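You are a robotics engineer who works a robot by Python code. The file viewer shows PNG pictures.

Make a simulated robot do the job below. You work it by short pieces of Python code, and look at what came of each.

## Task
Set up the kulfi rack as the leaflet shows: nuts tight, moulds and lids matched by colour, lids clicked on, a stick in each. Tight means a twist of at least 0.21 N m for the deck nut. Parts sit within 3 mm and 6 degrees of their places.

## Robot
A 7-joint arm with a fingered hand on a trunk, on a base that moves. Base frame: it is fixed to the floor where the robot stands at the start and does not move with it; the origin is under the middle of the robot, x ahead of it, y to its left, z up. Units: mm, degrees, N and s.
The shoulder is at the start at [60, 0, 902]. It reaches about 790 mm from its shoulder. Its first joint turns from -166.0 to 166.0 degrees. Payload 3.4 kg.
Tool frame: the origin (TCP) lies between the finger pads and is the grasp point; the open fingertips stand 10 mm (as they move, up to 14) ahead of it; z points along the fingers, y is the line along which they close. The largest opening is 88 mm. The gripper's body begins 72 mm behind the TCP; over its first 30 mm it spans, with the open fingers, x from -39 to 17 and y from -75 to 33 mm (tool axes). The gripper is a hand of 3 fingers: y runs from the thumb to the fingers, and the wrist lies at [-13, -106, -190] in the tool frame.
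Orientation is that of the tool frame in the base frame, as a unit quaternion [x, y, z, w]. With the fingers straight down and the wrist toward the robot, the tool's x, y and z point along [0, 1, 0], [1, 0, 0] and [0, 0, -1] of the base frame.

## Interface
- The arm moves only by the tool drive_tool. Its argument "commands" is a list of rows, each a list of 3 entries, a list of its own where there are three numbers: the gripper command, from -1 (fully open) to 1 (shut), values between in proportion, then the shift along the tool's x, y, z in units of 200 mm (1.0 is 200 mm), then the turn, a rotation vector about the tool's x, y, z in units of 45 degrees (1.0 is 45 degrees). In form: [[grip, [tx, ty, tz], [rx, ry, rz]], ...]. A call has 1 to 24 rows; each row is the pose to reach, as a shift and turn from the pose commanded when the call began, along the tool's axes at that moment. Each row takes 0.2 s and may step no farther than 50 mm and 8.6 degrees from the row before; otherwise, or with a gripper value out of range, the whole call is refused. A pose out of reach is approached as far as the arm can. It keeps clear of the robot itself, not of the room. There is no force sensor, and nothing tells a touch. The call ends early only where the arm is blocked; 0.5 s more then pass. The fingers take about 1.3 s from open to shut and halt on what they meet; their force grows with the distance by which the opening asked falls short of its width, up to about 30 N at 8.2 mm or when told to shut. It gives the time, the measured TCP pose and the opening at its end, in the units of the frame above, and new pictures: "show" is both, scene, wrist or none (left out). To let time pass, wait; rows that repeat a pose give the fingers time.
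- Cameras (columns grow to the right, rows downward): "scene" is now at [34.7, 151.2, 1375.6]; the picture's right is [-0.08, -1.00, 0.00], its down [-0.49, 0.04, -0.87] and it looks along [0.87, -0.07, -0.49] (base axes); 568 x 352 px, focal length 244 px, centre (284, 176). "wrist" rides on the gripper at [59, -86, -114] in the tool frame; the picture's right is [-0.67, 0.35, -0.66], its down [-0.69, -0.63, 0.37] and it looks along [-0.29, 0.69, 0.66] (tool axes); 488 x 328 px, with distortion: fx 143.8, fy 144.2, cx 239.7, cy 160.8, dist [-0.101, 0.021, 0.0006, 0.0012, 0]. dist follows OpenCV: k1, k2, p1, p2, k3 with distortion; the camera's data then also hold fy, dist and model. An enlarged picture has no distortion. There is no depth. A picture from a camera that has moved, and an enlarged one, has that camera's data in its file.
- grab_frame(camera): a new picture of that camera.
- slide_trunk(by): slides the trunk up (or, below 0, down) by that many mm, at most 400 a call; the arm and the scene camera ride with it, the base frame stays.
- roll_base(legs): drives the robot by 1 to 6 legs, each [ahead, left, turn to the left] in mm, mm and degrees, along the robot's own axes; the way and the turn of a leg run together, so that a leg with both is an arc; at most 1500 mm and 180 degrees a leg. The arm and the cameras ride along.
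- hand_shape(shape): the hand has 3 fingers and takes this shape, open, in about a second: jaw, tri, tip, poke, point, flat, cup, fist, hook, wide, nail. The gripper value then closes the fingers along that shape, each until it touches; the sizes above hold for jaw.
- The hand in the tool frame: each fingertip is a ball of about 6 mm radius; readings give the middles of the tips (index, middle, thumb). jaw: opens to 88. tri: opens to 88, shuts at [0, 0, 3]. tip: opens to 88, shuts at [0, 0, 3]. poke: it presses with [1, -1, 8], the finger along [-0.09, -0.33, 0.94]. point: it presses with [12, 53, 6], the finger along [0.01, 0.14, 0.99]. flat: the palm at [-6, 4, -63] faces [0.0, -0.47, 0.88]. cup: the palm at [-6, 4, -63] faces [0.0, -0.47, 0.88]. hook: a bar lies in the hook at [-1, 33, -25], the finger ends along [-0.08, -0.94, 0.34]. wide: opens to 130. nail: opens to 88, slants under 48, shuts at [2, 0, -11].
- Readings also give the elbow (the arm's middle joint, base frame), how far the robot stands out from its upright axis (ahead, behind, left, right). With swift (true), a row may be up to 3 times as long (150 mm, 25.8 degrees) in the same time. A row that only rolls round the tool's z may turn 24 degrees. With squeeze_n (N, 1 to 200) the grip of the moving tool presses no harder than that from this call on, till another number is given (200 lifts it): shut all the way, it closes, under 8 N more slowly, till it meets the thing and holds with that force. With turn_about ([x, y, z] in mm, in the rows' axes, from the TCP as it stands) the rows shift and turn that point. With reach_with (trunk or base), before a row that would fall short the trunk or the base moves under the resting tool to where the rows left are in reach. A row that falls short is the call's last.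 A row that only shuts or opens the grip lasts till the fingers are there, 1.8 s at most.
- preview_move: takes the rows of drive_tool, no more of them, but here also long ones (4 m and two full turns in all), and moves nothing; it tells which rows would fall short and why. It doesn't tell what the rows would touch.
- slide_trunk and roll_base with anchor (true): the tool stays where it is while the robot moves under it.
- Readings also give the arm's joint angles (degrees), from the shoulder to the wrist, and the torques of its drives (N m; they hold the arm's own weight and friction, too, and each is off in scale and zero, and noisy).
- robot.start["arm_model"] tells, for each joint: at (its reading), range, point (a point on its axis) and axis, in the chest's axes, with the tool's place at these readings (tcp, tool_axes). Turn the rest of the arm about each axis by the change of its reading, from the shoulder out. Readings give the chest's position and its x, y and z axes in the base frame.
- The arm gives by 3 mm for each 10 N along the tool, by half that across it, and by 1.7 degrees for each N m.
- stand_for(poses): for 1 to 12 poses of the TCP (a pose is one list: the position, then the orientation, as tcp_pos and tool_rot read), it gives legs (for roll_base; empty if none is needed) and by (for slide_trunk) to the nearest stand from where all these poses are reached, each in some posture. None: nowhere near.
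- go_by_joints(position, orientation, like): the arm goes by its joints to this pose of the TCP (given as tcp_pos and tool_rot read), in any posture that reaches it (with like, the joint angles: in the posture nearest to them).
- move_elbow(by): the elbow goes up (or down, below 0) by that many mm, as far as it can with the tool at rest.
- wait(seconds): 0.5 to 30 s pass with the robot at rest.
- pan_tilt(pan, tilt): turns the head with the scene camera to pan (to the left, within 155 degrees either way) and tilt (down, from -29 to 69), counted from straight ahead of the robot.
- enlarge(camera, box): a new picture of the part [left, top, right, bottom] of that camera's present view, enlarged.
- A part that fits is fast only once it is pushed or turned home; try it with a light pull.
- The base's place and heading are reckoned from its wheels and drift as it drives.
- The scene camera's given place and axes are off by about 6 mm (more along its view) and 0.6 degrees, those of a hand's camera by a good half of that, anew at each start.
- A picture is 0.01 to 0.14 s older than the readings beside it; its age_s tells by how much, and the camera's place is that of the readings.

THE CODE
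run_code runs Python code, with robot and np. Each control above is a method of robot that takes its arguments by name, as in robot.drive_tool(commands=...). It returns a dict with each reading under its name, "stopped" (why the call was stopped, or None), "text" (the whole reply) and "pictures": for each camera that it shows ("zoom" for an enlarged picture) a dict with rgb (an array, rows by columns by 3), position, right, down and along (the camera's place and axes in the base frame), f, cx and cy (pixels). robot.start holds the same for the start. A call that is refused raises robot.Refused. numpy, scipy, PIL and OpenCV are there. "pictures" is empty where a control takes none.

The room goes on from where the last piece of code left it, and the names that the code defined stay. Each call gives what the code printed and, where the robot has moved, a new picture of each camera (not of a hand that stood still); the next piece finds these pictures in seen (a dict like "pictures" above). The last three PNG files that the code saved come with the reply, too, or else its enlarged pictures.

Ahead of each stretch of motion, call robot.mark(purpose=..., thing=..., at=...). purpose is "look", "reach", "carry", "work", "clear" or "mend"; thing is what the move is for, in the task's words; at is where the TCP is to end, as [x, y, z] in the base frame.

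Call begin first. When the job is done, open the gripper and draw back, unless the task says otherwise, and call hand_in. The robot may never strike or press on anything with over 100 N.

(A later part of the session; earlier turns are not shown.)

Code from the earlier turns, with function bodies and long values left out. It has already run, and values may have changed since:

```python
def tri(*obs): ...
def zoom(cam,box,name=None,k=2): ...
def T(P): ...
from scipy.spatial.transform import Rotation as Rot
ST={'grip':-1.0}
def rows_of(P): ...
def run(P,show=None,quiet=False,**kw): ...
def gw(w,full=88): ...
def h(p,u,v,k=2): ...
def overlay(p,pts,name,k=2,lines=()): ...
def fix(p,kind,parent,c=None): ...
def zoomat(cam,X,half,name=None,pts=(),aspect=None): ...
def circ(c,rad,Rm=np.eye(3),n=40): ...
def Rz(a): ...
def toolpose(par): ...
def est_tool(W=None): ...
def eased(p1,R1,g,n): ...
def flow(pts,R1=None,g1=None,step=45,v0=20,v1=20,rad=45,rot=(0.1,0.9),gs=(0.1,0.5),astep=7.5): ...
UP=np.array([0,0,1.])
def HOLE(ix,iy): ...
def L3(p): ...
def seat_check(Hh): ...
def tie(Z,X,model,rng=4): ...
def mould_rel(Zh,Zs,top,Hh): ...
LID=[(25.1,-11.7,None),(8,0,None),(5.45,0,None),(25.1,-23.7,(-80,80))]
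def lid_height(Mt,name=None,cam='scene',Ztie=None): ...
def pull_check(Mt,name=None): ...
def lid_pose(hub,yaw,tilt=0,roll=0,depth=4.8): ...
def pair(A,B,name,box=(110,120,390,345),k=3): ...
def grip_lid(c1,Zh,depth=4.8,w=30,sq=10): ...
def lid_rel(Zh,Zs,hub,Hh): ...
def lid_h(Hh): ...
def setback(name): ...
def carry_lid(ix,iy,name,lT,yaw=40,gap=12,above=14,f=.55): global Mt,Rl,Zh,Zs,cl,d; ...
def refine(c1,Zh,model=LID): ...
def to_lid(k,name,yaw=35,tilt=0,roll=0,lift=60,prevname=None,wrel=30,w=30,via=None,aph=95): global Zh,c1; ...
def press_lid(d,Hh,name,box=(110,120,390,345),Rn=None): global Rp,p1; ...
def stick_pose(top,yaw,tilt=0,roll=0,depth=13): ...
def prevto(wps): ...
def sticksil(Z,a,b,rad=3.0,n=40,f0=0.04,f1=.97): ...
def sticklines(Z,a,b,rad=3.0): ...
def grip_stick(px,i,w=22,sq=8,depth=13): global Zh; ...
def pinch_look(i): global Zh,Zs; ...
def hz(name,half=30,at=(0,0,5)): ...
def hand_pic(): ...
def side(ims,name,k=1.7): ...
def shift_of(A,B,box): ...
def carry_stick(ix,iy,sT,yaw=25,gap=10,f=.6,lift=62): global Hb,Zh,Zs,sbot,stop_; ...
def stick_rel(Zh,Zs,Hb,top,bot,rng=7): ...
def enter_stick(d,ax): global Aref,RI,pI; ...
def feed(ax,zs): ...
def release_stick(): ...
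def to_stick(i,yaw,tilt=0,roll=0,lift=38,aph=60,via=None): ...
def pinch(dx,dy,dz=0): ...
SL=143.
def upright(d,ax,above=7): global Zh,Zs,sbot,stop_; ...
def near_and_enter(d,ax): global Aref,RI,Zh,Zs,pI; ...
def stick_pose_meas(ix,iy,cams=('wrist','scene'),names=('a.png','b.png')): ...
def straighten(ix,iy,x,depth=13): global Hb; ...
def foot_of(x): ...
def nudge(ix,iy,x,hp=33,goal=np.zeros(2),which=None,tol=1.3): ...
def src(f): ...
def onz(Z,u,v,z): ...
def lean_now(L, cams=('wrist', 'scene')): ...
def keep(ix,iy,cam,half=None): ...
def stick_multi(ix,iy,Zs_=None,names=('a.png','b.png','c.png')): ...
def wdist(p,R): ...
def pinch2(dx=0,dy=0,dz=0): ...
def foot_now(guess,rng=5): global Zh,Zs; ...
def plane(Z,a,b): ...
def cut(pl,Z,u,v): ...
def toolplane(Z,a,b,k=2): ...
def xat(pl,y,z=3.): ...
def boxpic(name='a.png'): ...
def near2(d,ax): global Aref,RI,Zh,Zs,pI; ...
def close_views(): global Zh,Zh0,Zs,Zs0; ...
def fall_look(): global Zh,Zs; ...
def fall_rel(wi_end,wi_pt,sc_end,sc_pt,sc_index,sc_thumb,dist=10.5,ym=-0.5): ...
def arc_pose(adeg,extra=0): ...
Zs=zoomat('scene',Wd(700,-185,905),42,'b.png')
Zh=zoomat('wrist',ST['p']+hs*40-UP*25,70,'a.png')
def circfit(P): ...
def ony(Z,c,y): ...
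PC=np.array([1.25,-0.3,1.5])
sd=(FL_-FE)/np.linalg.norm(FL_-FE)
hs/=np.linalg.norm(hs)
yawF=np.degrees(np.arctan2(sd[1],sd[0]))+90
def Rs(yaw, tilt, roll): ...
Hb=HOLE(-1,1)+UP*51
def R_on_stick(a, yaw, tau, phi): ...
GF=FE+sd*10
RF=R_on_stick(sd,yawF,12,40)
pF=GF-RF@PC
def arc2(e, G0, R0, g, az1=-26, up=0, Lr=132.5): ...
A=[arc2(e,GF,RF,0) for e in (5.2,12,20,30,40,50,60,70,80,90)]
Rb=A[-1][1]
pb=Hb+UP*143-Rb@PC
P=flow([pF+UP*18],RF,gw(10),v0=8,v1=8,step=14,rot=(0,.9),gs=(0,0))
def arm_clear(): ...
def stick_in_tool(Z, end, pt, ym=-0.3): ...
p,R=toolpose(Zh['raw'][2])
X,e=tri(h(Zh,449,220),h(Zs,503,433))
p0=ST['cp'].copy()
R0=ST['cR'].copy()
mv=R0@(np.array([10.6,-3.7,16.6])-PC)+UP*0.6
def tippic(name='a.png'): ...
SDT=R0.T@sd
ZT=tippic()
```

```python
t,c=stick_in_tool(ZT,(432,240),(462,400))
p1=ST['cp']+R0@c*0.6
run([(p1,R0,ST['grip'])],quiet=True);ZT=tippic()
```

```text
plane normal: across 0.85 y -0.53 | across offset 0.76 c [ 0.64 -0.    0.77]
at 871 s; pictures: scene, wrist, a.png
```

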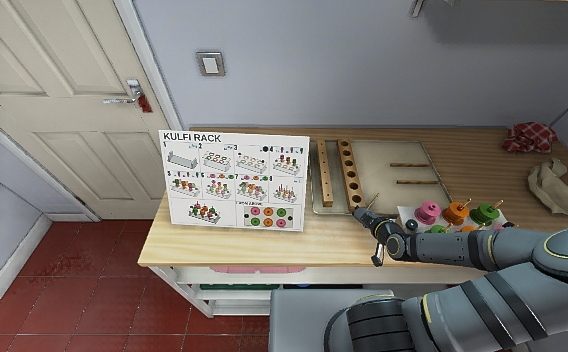

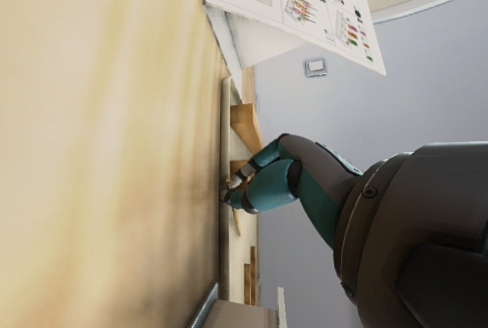

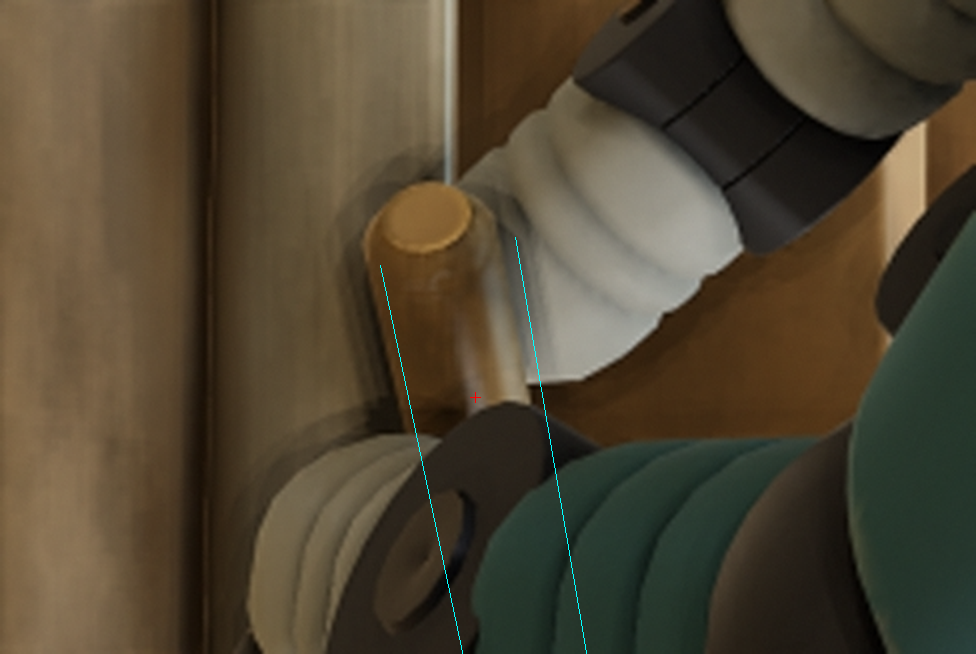

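```python
print(ST['cp']-ST['p'],ST['r']['joint torques'])
p1=ST['cp']+R0@c*0.7
run([(p1,R0,ST['grip'])],quiet=True);ZT=tippic();print(ST['cp']-ST['p'],ST['r']['joint torques'],ST['r']['fingertips'])
```

```text
[-0.49  0.24  1.22] [-0.5, 6.48, 2.96, -1.48, -0.26, -0.53, 0.01]
[-0.13 -1.18  1.84] [-0.96, 6.04, 2.96, -1.82, -0.18, -0.58, -0.04] [[0.7, 9.5, 4.3], [-6.8, -2.4, -39.2], [0.0, -10.0, 2.7]]
at 871 s; pictures: scene, wrist, a.png
```

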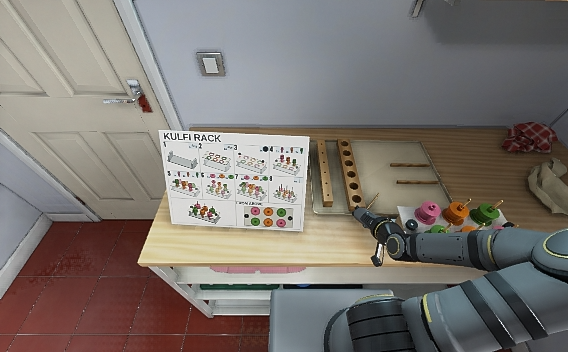

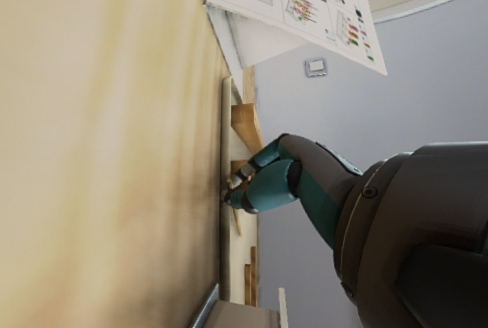

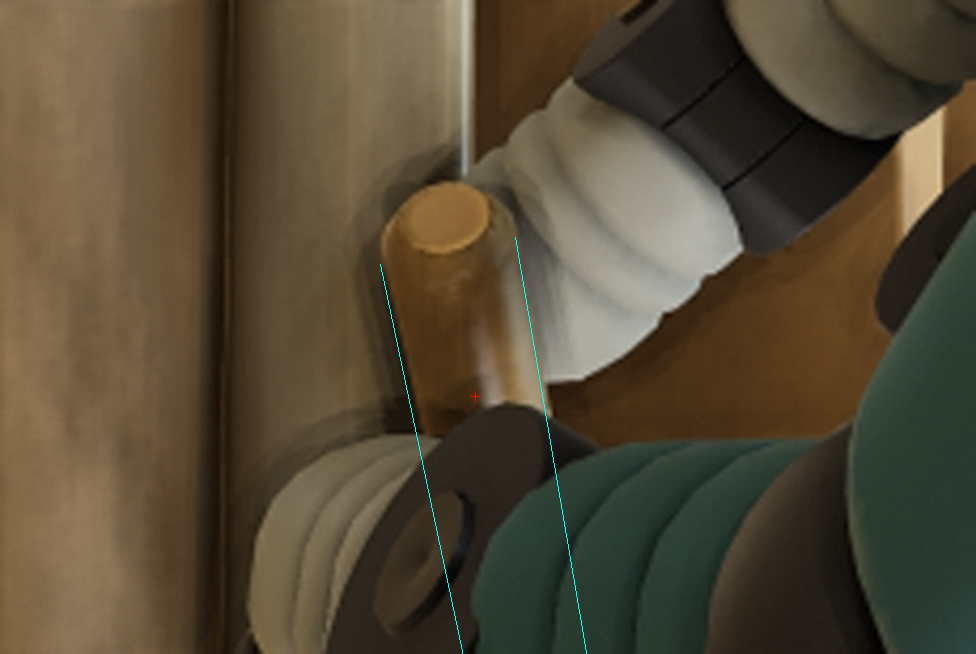

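```python
run([(ST['cp'],ST['cR'],gw(2.5))],squeeze_n=4);print(ST['r']['fingertips']);ZT=tippic();ZB=zoomat('wrist',GF+sd*20,50,'b.png')
```

```text
t 871.6 tcp [899.3, -245.2, 879.9] tab [ 668.99 -142.3   879.9 ] w 2.2 stop None J [-94.4, -44.7, -133.5, 143.8, -47.3, -32.2, -62.8]
["joints allow a turn about the tool's z of: [10.0, -20.0]"]
[[1.0, 8.0, 3.5], [-6.8, -4.2, -38.5], [-0.9, -9.3, 2.8]]
at 872 s; pictures: scene, wrist, a.png, b.png
```

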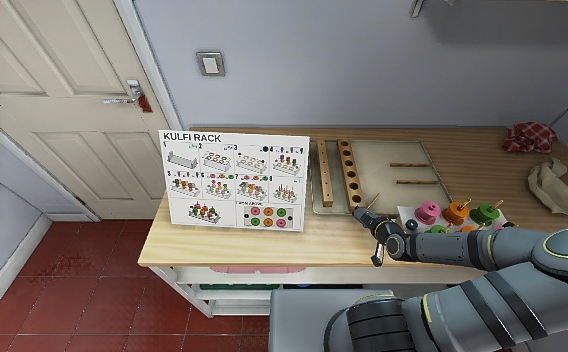

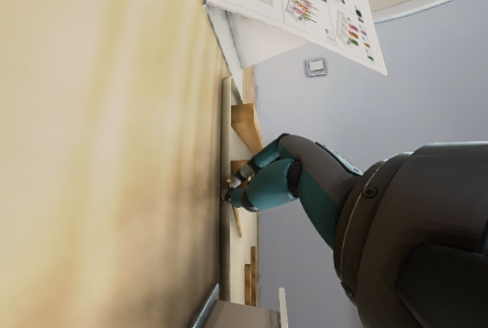

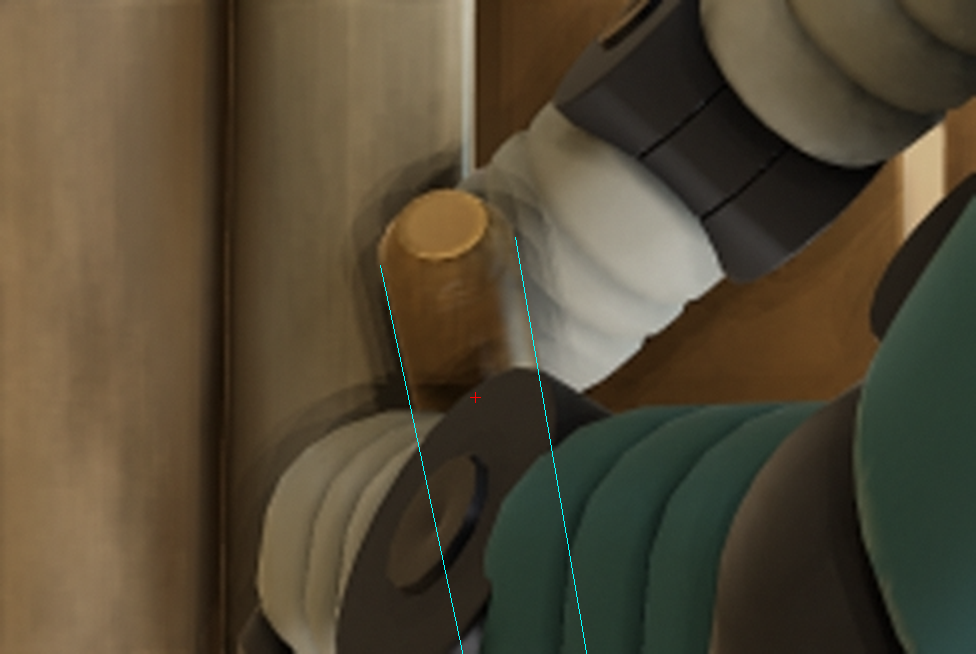

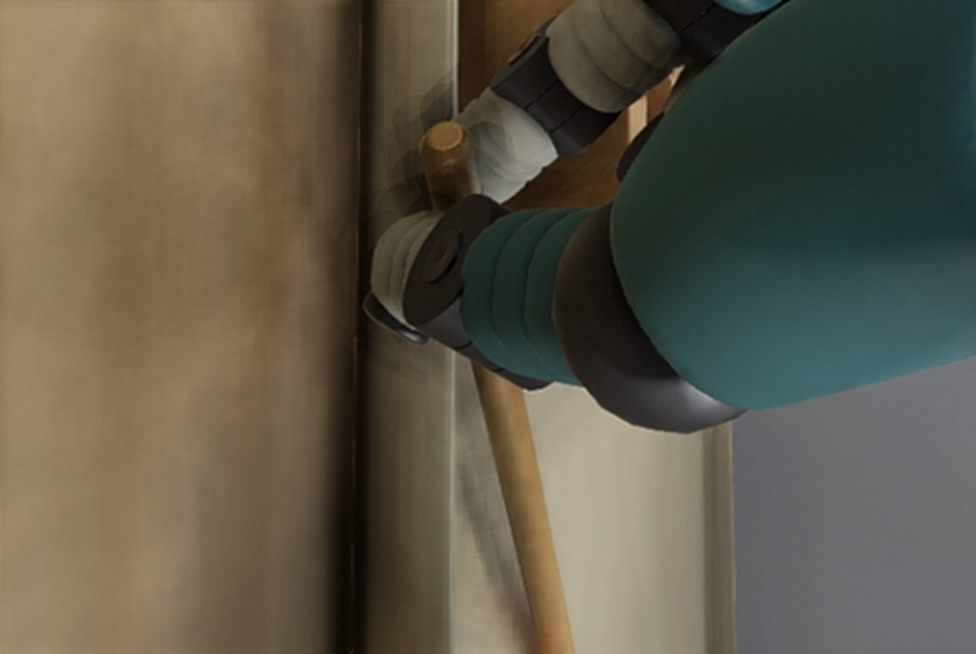

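```python
g=ST['grip'];G0=ST['cp']+ST['cR']@PC;RG=ST['cR'].copy()
robot.mark(purpose='carry',thing='stick',at=L3(arc2(90,G0,RG,g)[0]))
run([arc2(e,G0,RG,g) for e in (7,10,14,19,23,25)]);print(ST['r']['fingertips']);arm_clear()
ZT=tippic();ZB=zoomat('wrist',ST['p']+ST['R']@SDT*45,60,'b.png')
```

```text
t 873.5 tcp [910.2, -238.7, 928.1] tab [ 678.43 -150.79  928.1 ] w 0.1 stop None J [-71.6, -68.6, -101.3, 133.5, -68.1, 18.3, -35.3]
["joints allow a turn about the tool's z of: [40.0, -180.0]"]
[[1.0, 8.0, 3.5], [-7.1, -3.0, -38.3], [0.1, -7.8, 2.8]]
wrist [ 746.  -24. 1092.] elbow [ 818.  255. 1205.] forearm axis to stick tops [113, 184, 260, 204]
at 874 s; pictures: scene, wrist, a.png, b.png
```

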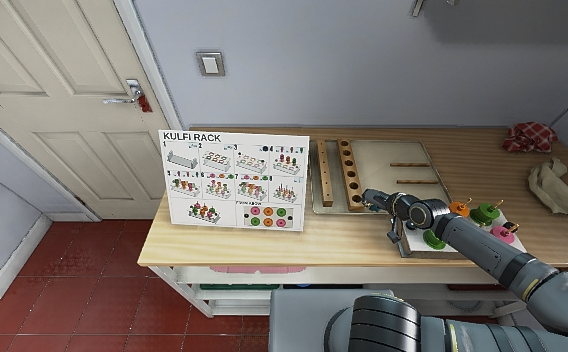

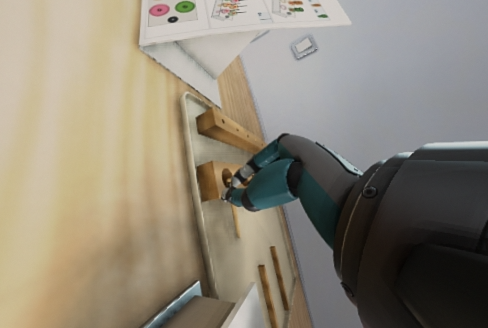

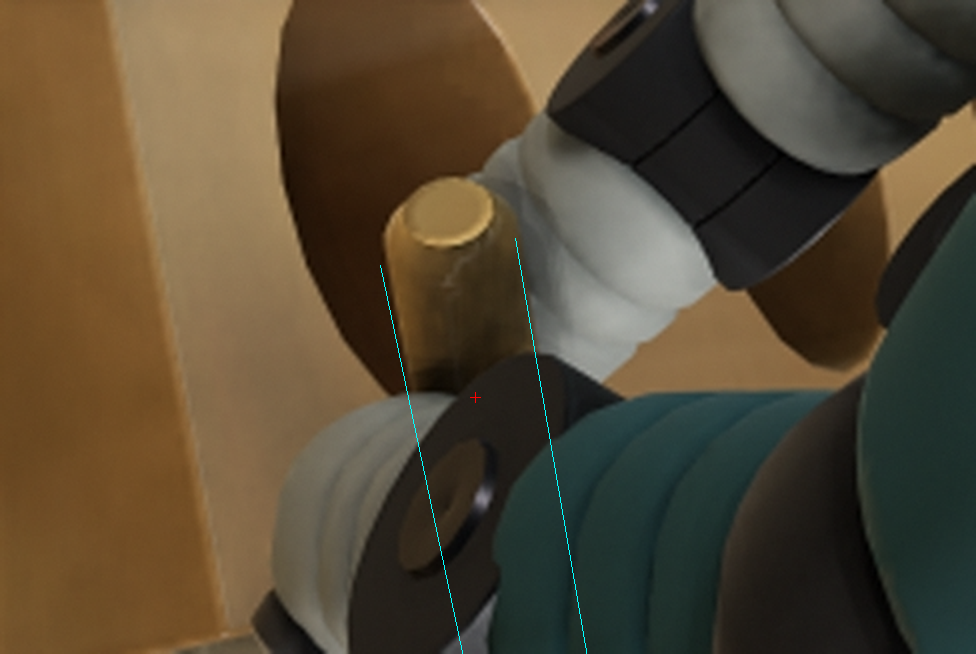

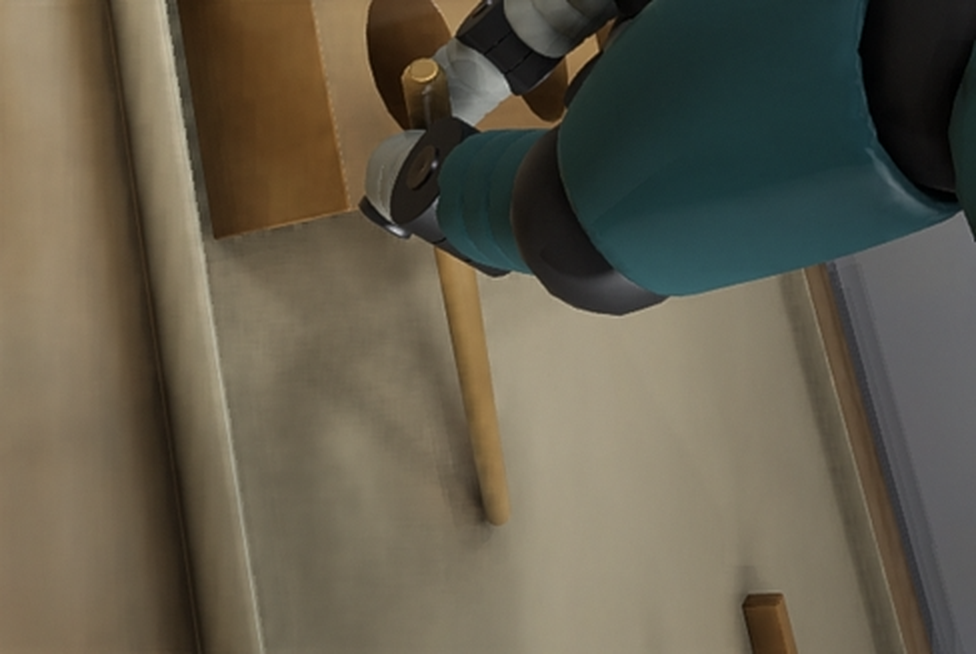

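```python
P=[arc2(e,G0,RG,g,up=-2.2*(1-np.cos(np.radians(e)))+.2) for e in (28,33,39,45,51,57,63,69,75,81,86,89,90)]
P+= [(P[-1][0]+UP*5,P[-1][1],g),(P[-1][0]+UP*14,P[-1][1],g)]
run(P);print(ST['r']['fingertips']);arm_clear()
ZT=tippic();ZB=zoomat('wrist',ST['p']+ST['R']@SDT*60,60,'b.png')
pe,Re=est_tool();Zs=zoomat('scene',pe-UP*60,40);G=pe+Re@PC;overlay(Zs,[],'c.png',lines=sticklines(Zs,G+UP*10,G-UP*133))
```

```text
t 877.4 tcp [1007.7, -167.7, 1012.1] tab [ 760.37 -239.29 1012.1 ] w 1.1 stop None J [-103.3, -72.0, -114.0, 67.2, -1.6, 67.4, -29.6]
["joints allow a turn about the tool's z of: [120.0, -40.0]"]
[[0.7, 7.2, 4.2], [-7.2, -3.1, -44.6], [0.1, -7.8, 2.8]]
wrist [ 930. -161. 1124.] elbow [ 812.  122. 1185.] forearm axis to stick tops [134, 128, 162, 109]
at 877 s; pictures: scene, wrist, a.png, b.png, c.png
```

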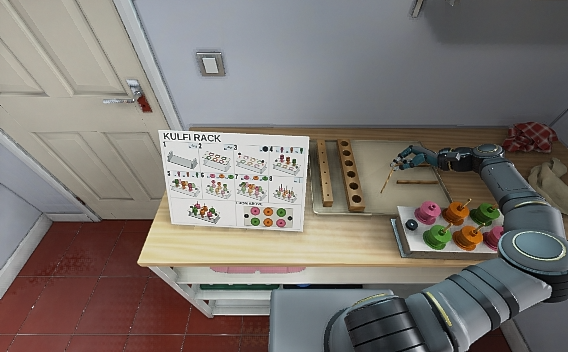

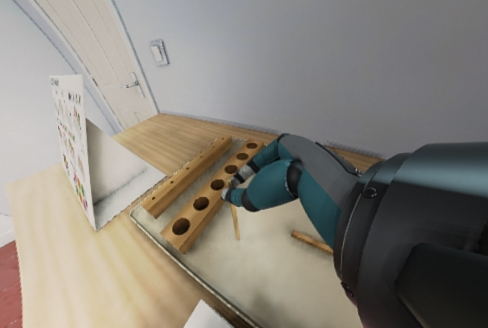

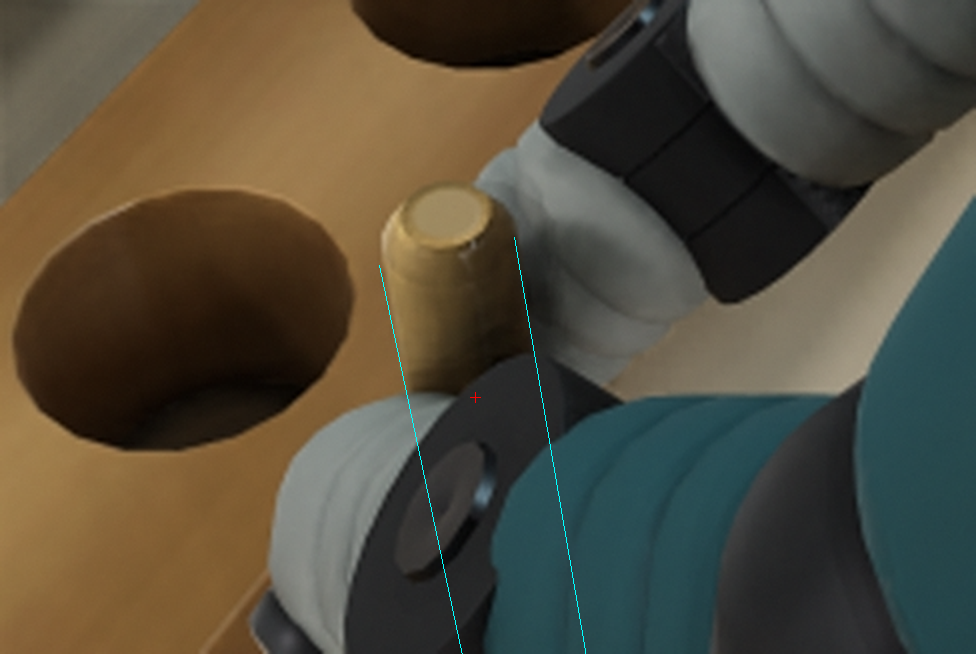

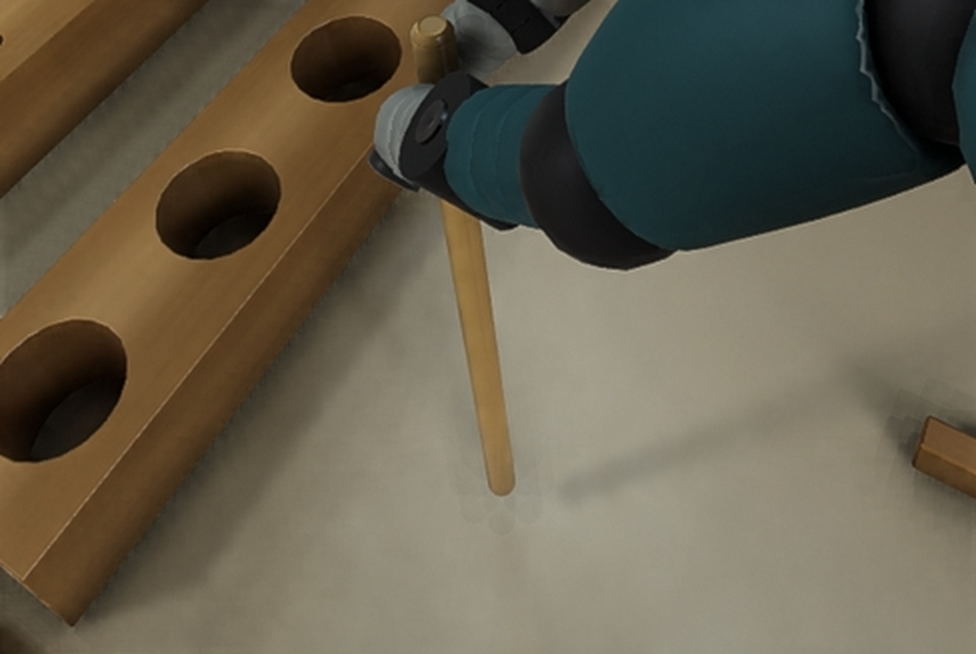

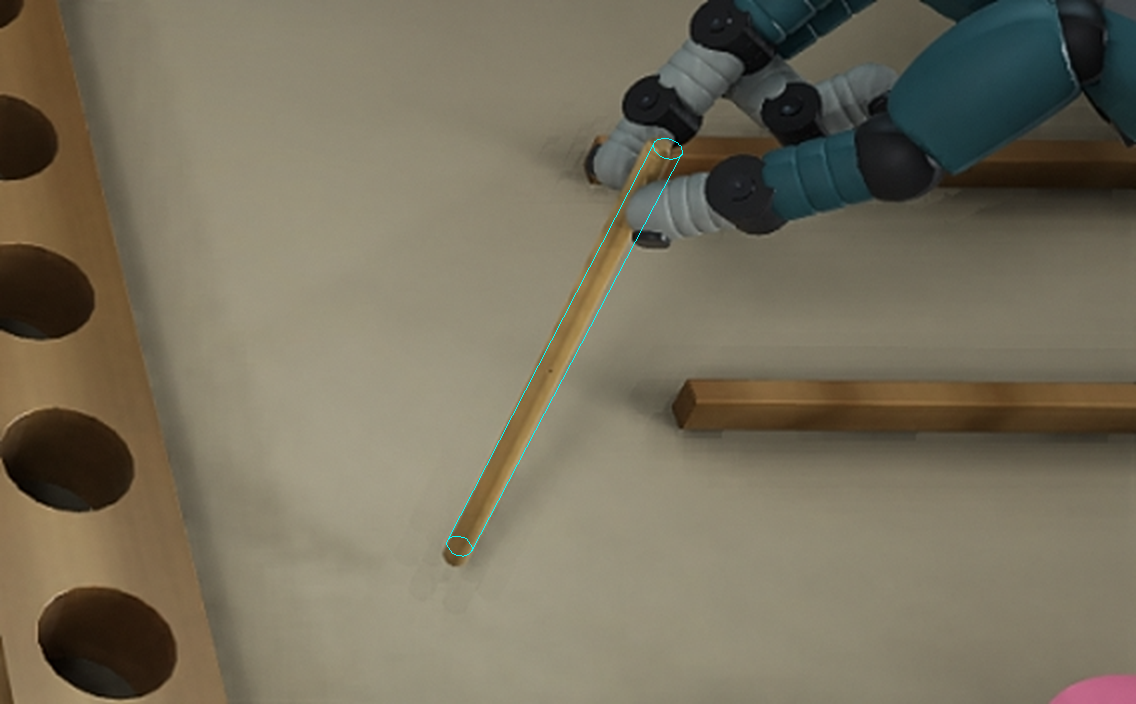

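```python
Hb=HOLE(-1,1)+UP*51.0;RI=ST['cR'].copy();g=ST['grip'];sT=PC-SDT*11
ph=Hb+np.array([1.3,1.6,0])+UP*(12+SL)-RI@sT+UP*1;p0=ST['cp'].copy()
c1=p0.copy();c1[2]=ph[2]-8;c1[:2]+=(ph-p0)[:2]*.05;c2=ph.copy();c2[:2]-=(ph-p0)[:2]*.45;c2[2]+=3
P=flow([c1,c2,ph],None,None,v0=12,v1=5,step=26,rad=[45,30])
print([(T(p).round()) for p,_,_ in P])
t=robot.preview_move(commands=rows_of(P+[(ph-UP*50,RI,g)]))['text'];print(t[:60])
if 'every row' in t:
    robot.mark(purpose='carry',thing='stick',at=L3(ph-UP*116))
    run(P);print(ST['r']['fingertips']);arm_clear();close_views();ZT=tippic('c.png')
    pe,Re=est_tool();print('pinch - hub (untied)',pe+Re@PC-Hb)
```

```text
[array([ 760., -238., 1031.]), array([ 761., -237., 1054.]), array([ 762., -236., 1078.]), array([ 765., -231., 1101.]), array([ 773., -219., 1119.]), array([ 784., -200., 1127.]), array([ 797., -181., 1130.]), array([ 810., -161., 1131.]), array([ 823., -141., 1131.]), array([ 834., -123., 1130.]), array([ 840., -114., 1130.])]
every row is in reach
fingertips at the last pose, as now be
t 880.2 tcp [1063.0, -304.3, 1128.3] tab [ 841.02 -115.95 1128.3 ] w 2.2 stop None J [-83.6, -60.7, -106.8, 66.9, 2.3, 88.4, -28.6]
["joints allow a turn about the tool's z of: [110.0, -40.0]"]
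[[1.0, 7.9, 4.2], [-6.9, -3.7, -41.8], [0.1, -7.8, 2.8]]
wrist [1011.  -38. 1241.] elbow [ 811.  201. 1235.] forearm axis to stick tops [253, 227, 217, 246]
[ 2.55 -1.54  0.  ] [2.7  1.36 0.  ]
pinch - hub (untied) [  2.24   2.48 143.06]
at 880 s; pictures: scene, wrist, a.png, b.png, c.png
```

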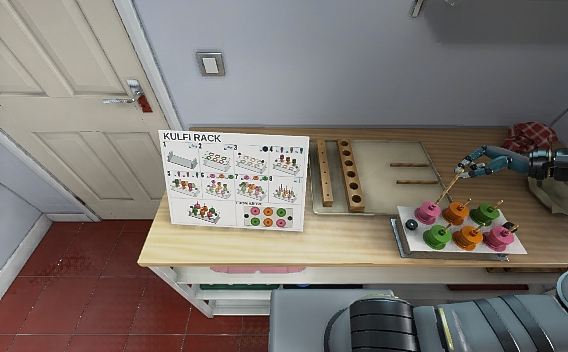

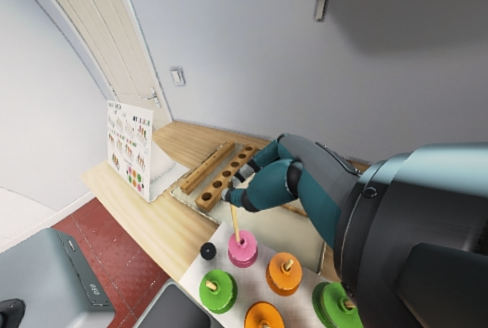

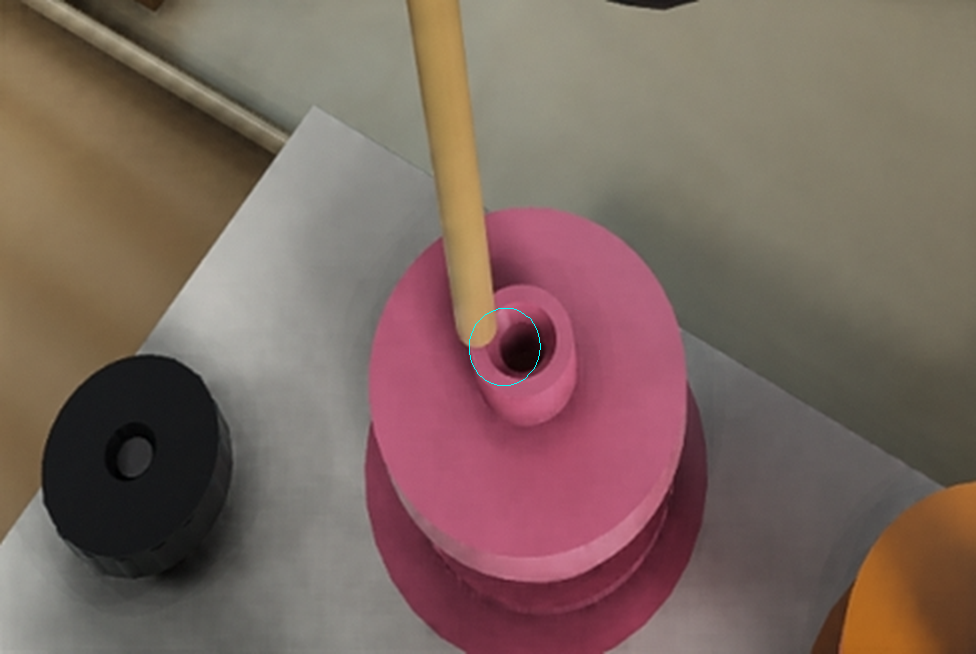

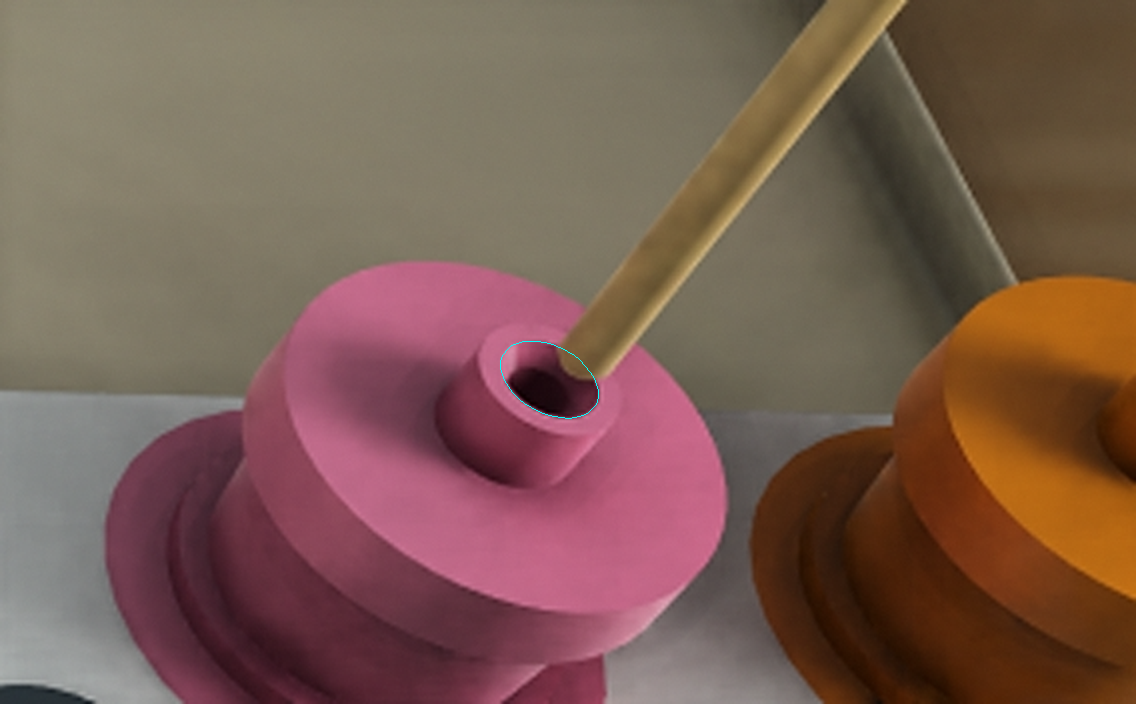

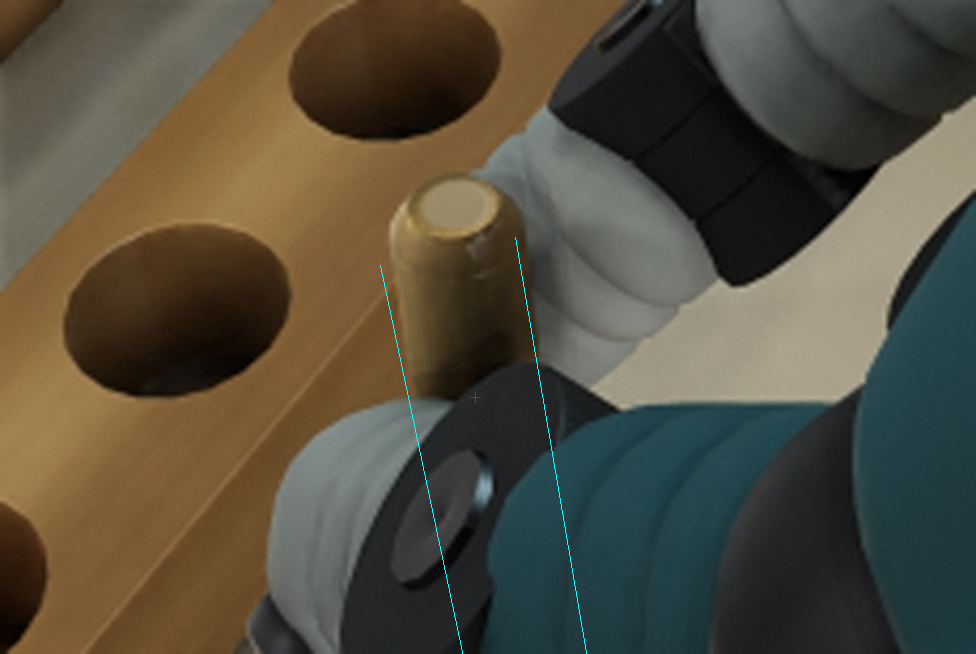

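```python
def tie_px(Z,u,v):
    c=onz(Z,u,v,Hb[2]);Z2=dict(Z);Z2['position']=Z['position']+(Hb-c);return Z2,c-Hb
Za,dd=tie_px(Zh,522,339);X,e=tri(h(Za,476,325),h(Zs,585,357));print('old views: foot-hub',X-Hb,e,dd)
def close_views(rng=7):
    global Zh,Zs,D1
    Zh,d1,s1=tie(zoomat('wrist',Hb+UP*5,34),Hb,LID,rng);Zs,d2,s2=tie(zoomat('scene',Hb+UP*8,20),Hb,LID,5);D1=d1
    for Z_,nm in((Zh,'a.png'),(Zs,'b.png')): overlay(Z_,[],nm,lines=[circ(Hb,5.45)])
    p,R=toolpose(Zh['raw'][2]);print(d1,d2,round(s1,2),round(s2,2),'pinch - hub',p+R@PC-d1-Hb)
close_views()
```

```text
old views: foot-hub [-4.76 -4.33 12.83] [0.0, 0.0] [2.16 1.78 0.  ]
[4.66 0.08 0.  ] [2.59 1.36 0.  ] 0.7 0.64 pinch - hub [ -2.99   1.5  142.43]
at 880 s; pictures: a.png, b.png
```

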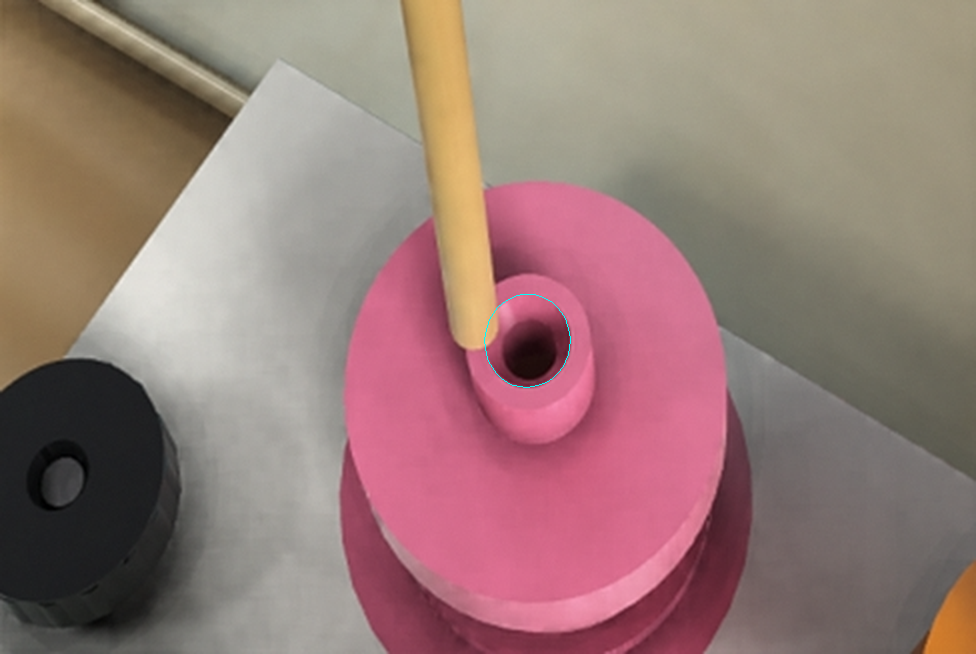

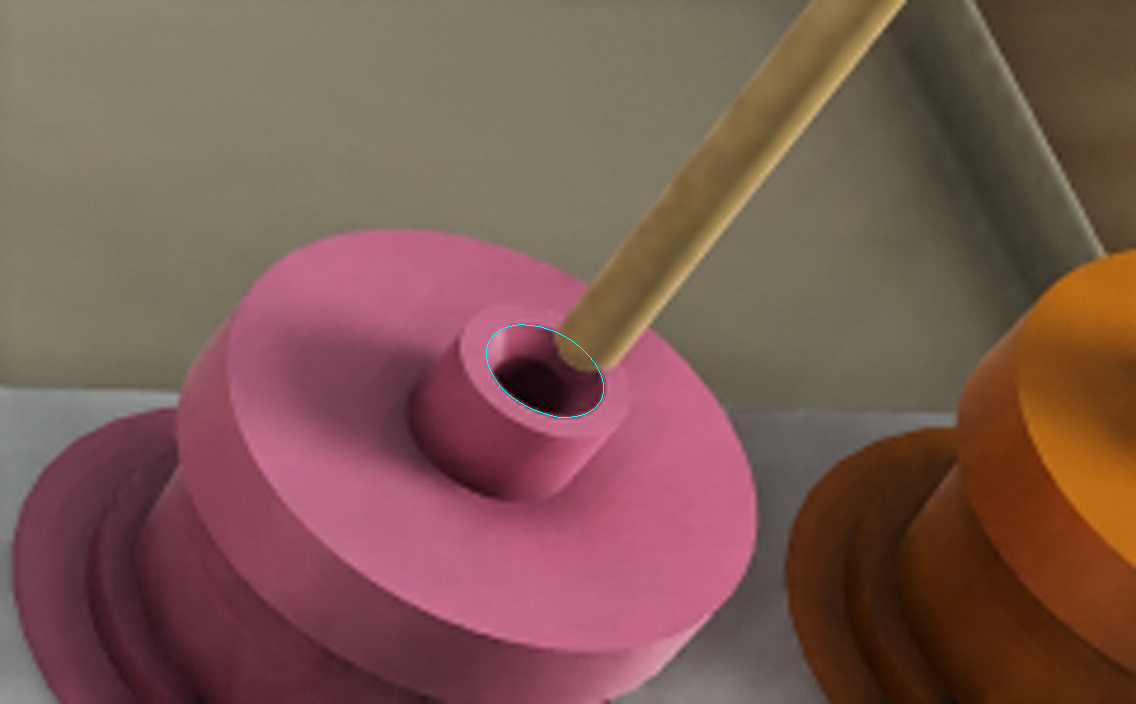

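```python
X,e=tri(h(Zh,474,324),h(Zs,588,345));f=X-Hb;p,R=toolpose(Zh['raw'][2]);pin=p+R@PC-D1-Hb;print(f,e,pin)
ang=np.arctan2(pin[1]-f[1],pin[2]-f[2]);Q=Rot.from_rotvec([ang,0,0]).as_matrix();f2=pin+Q@(f-pin);print(np.degrees(ang),f2)
G=ST['cp']+ST['cR']@PC;RI=Q@ST['cR'];G1=G+np.array([-f2[0]-0.4,-f2[1],6-f2[2]])
robot.mark(purpose='work',thing='stick',at=L3(G1-RI@PC-UP*110))
run(eased(G1-RI@PC,RI,g,4));close_views()
```

```text
[-4.57 -4.29 12.6 ] [0.0, 0.0] [ -2.99   1.5  142.43]
2.554555439296067 [-4.57  1.5  12.47]
t 881.3 tcp [1065.5, -307.4, 1122.2] tab [ 844.07 -113.4  1122.2 ] w 1.2 stop None J [-82.5, -62.5, -106.3, 67.3, 2.6, 87.6, -31.0]
["joints allow a turn about the tool's z of: [120.0, -40.0]"]
[5.26 0.7  0.  ] [2.58 1.25 0.  ] 0.7 0.65 pinch - hub [  1.39  -1.19 137.58]
at 881 s; pictures: scene, wrist, a.png, b.png
```

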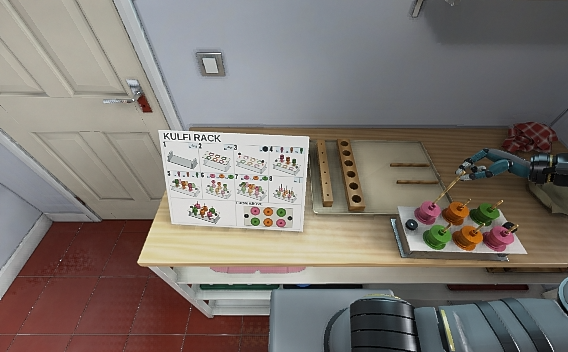

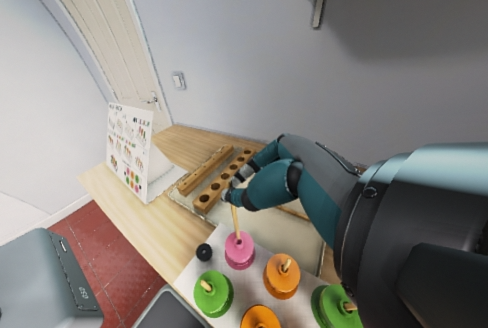

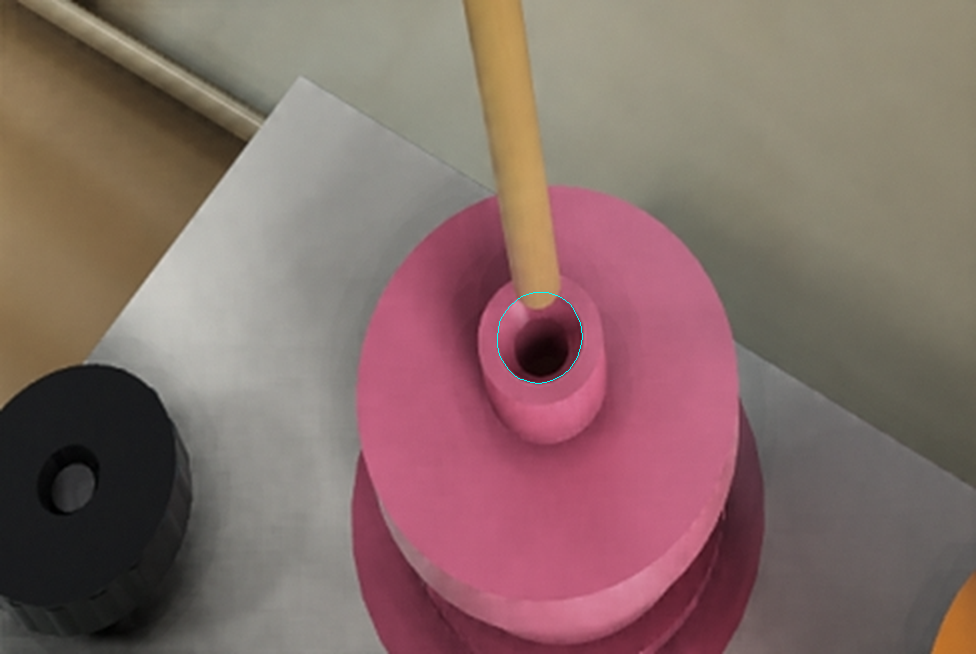

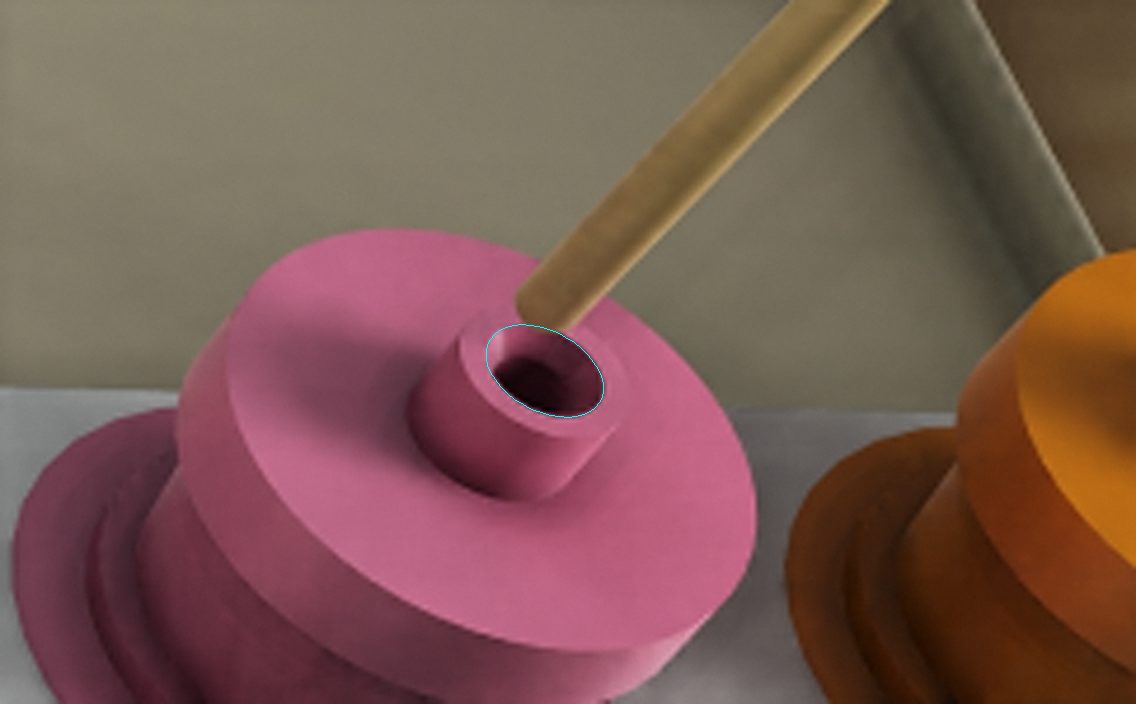

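```python
X,e=tri(h(Zh,538,285),h(Zs,547,305));f=X-Hb;print(f,e)
p1=ST['cp']+np.array([-f[0],-f[1],3.2-f[2]])
run(eased(p1,RI,g,3));close_views()
```

```text
[-0.93  3.41  6.91] [0.2, 0.2]
t 882.3 tcp [1066.4, -312.2, 1118.4] tab [ 845.89 -108.86 1118.4 ] w 1.2 stop None J [-82.1, -62.9, -106.4, 67.6, 2.4, 87.6, -31.5]
["joints allow a turn about the tool's z of: [120.0, -40.0]"]
[4.72 0.44 0.  ] [2.71 1.46 0.  ] 0.65 0.61 pinch - hub [  2.47  -4.42 133.65]
at 882 s; pictures: scene, wrist, a.png, b.png
```

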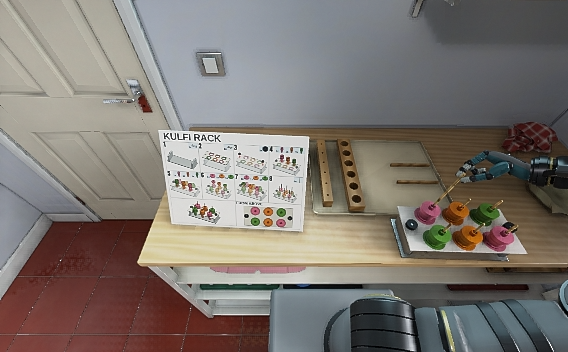

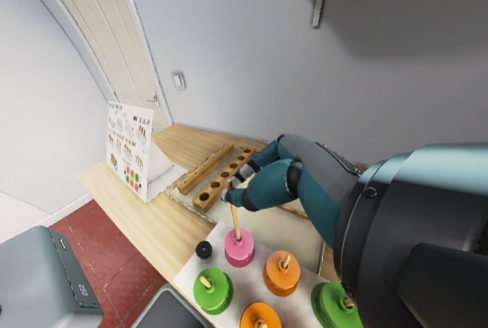

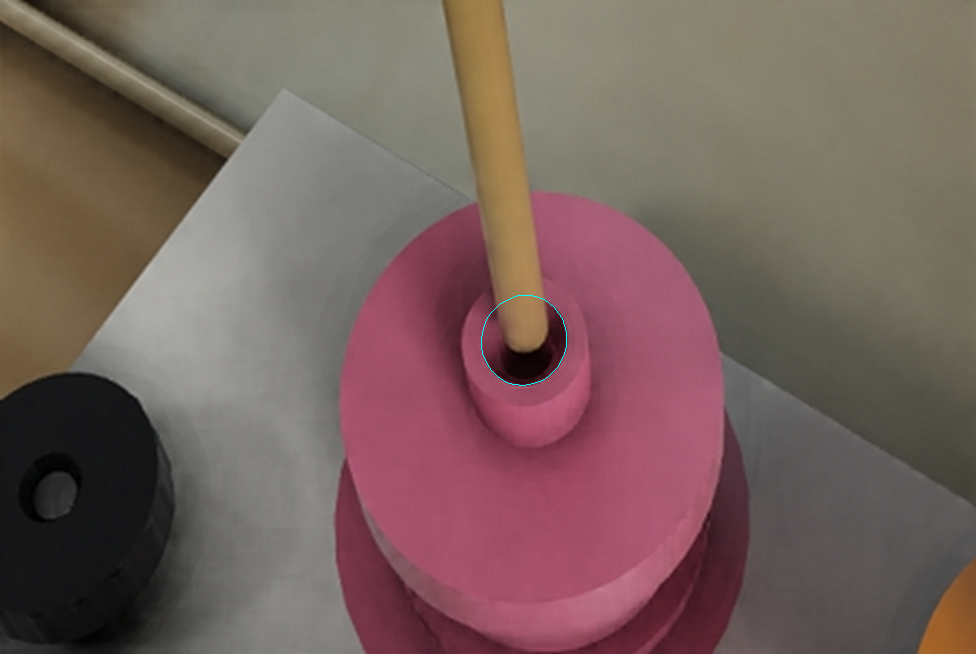

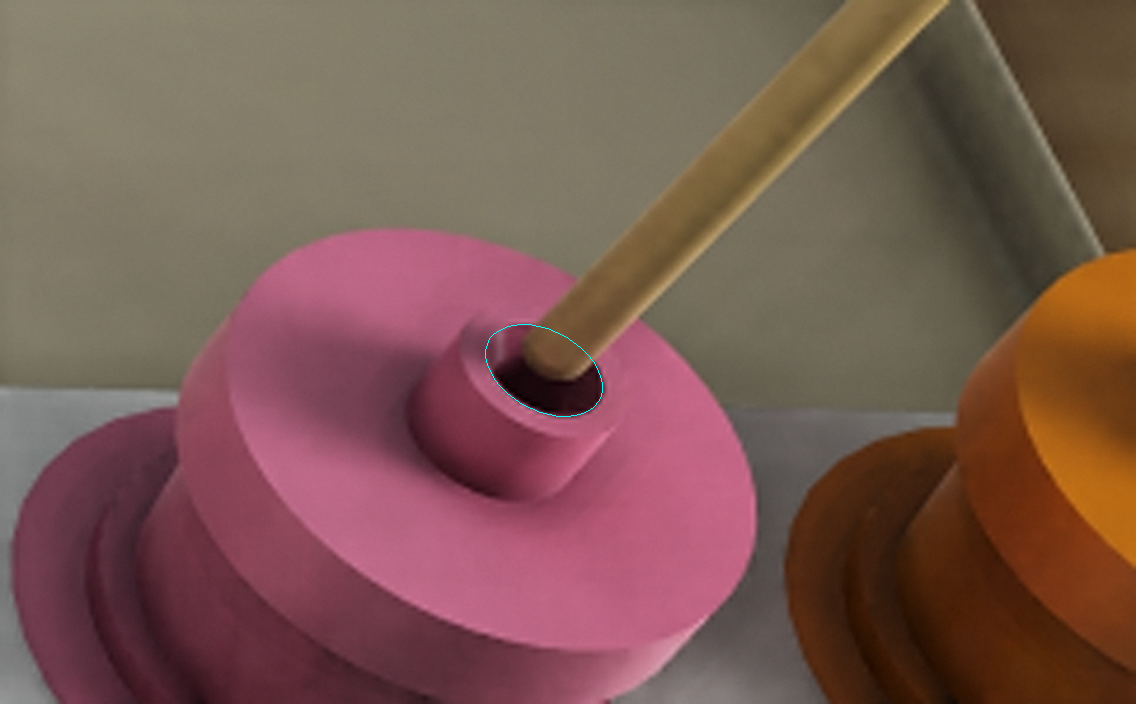

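```python
X,e=tri(h(Zh,524,328),h(Zs,557,354));f=X-Hb;print(f,e)
pI=ST['cp']-np.array([f[0]*.6,f[1]*.6,f[2]-1])
run([(pI-UP*z,RI,g) for z in (1,5,10)]);close_views();ZT=tippic('c.png')
```

```text
[0.09 0.03 2.76] [0.2, 0.2]
t 883.4 tcp [1067.1, -311.0, 1107.1] tab [ 846.34 -110.17 1107.1 ] w 1.2 stop None J [-81.7, -63.7, -106.9, 68.9, 1.8, 86.4, -32.5]
["joints allow a turn about the tool's z of: [120.0, -40.0]"]
[3.73 1.08 0.  ] [2.56 1.29 0.  ] 0.67 0.63 pinch - hub [  2.14  -4.15 121.45]
at 883 s; pictures: scene, wrist, a.png, b.png, c.png
```

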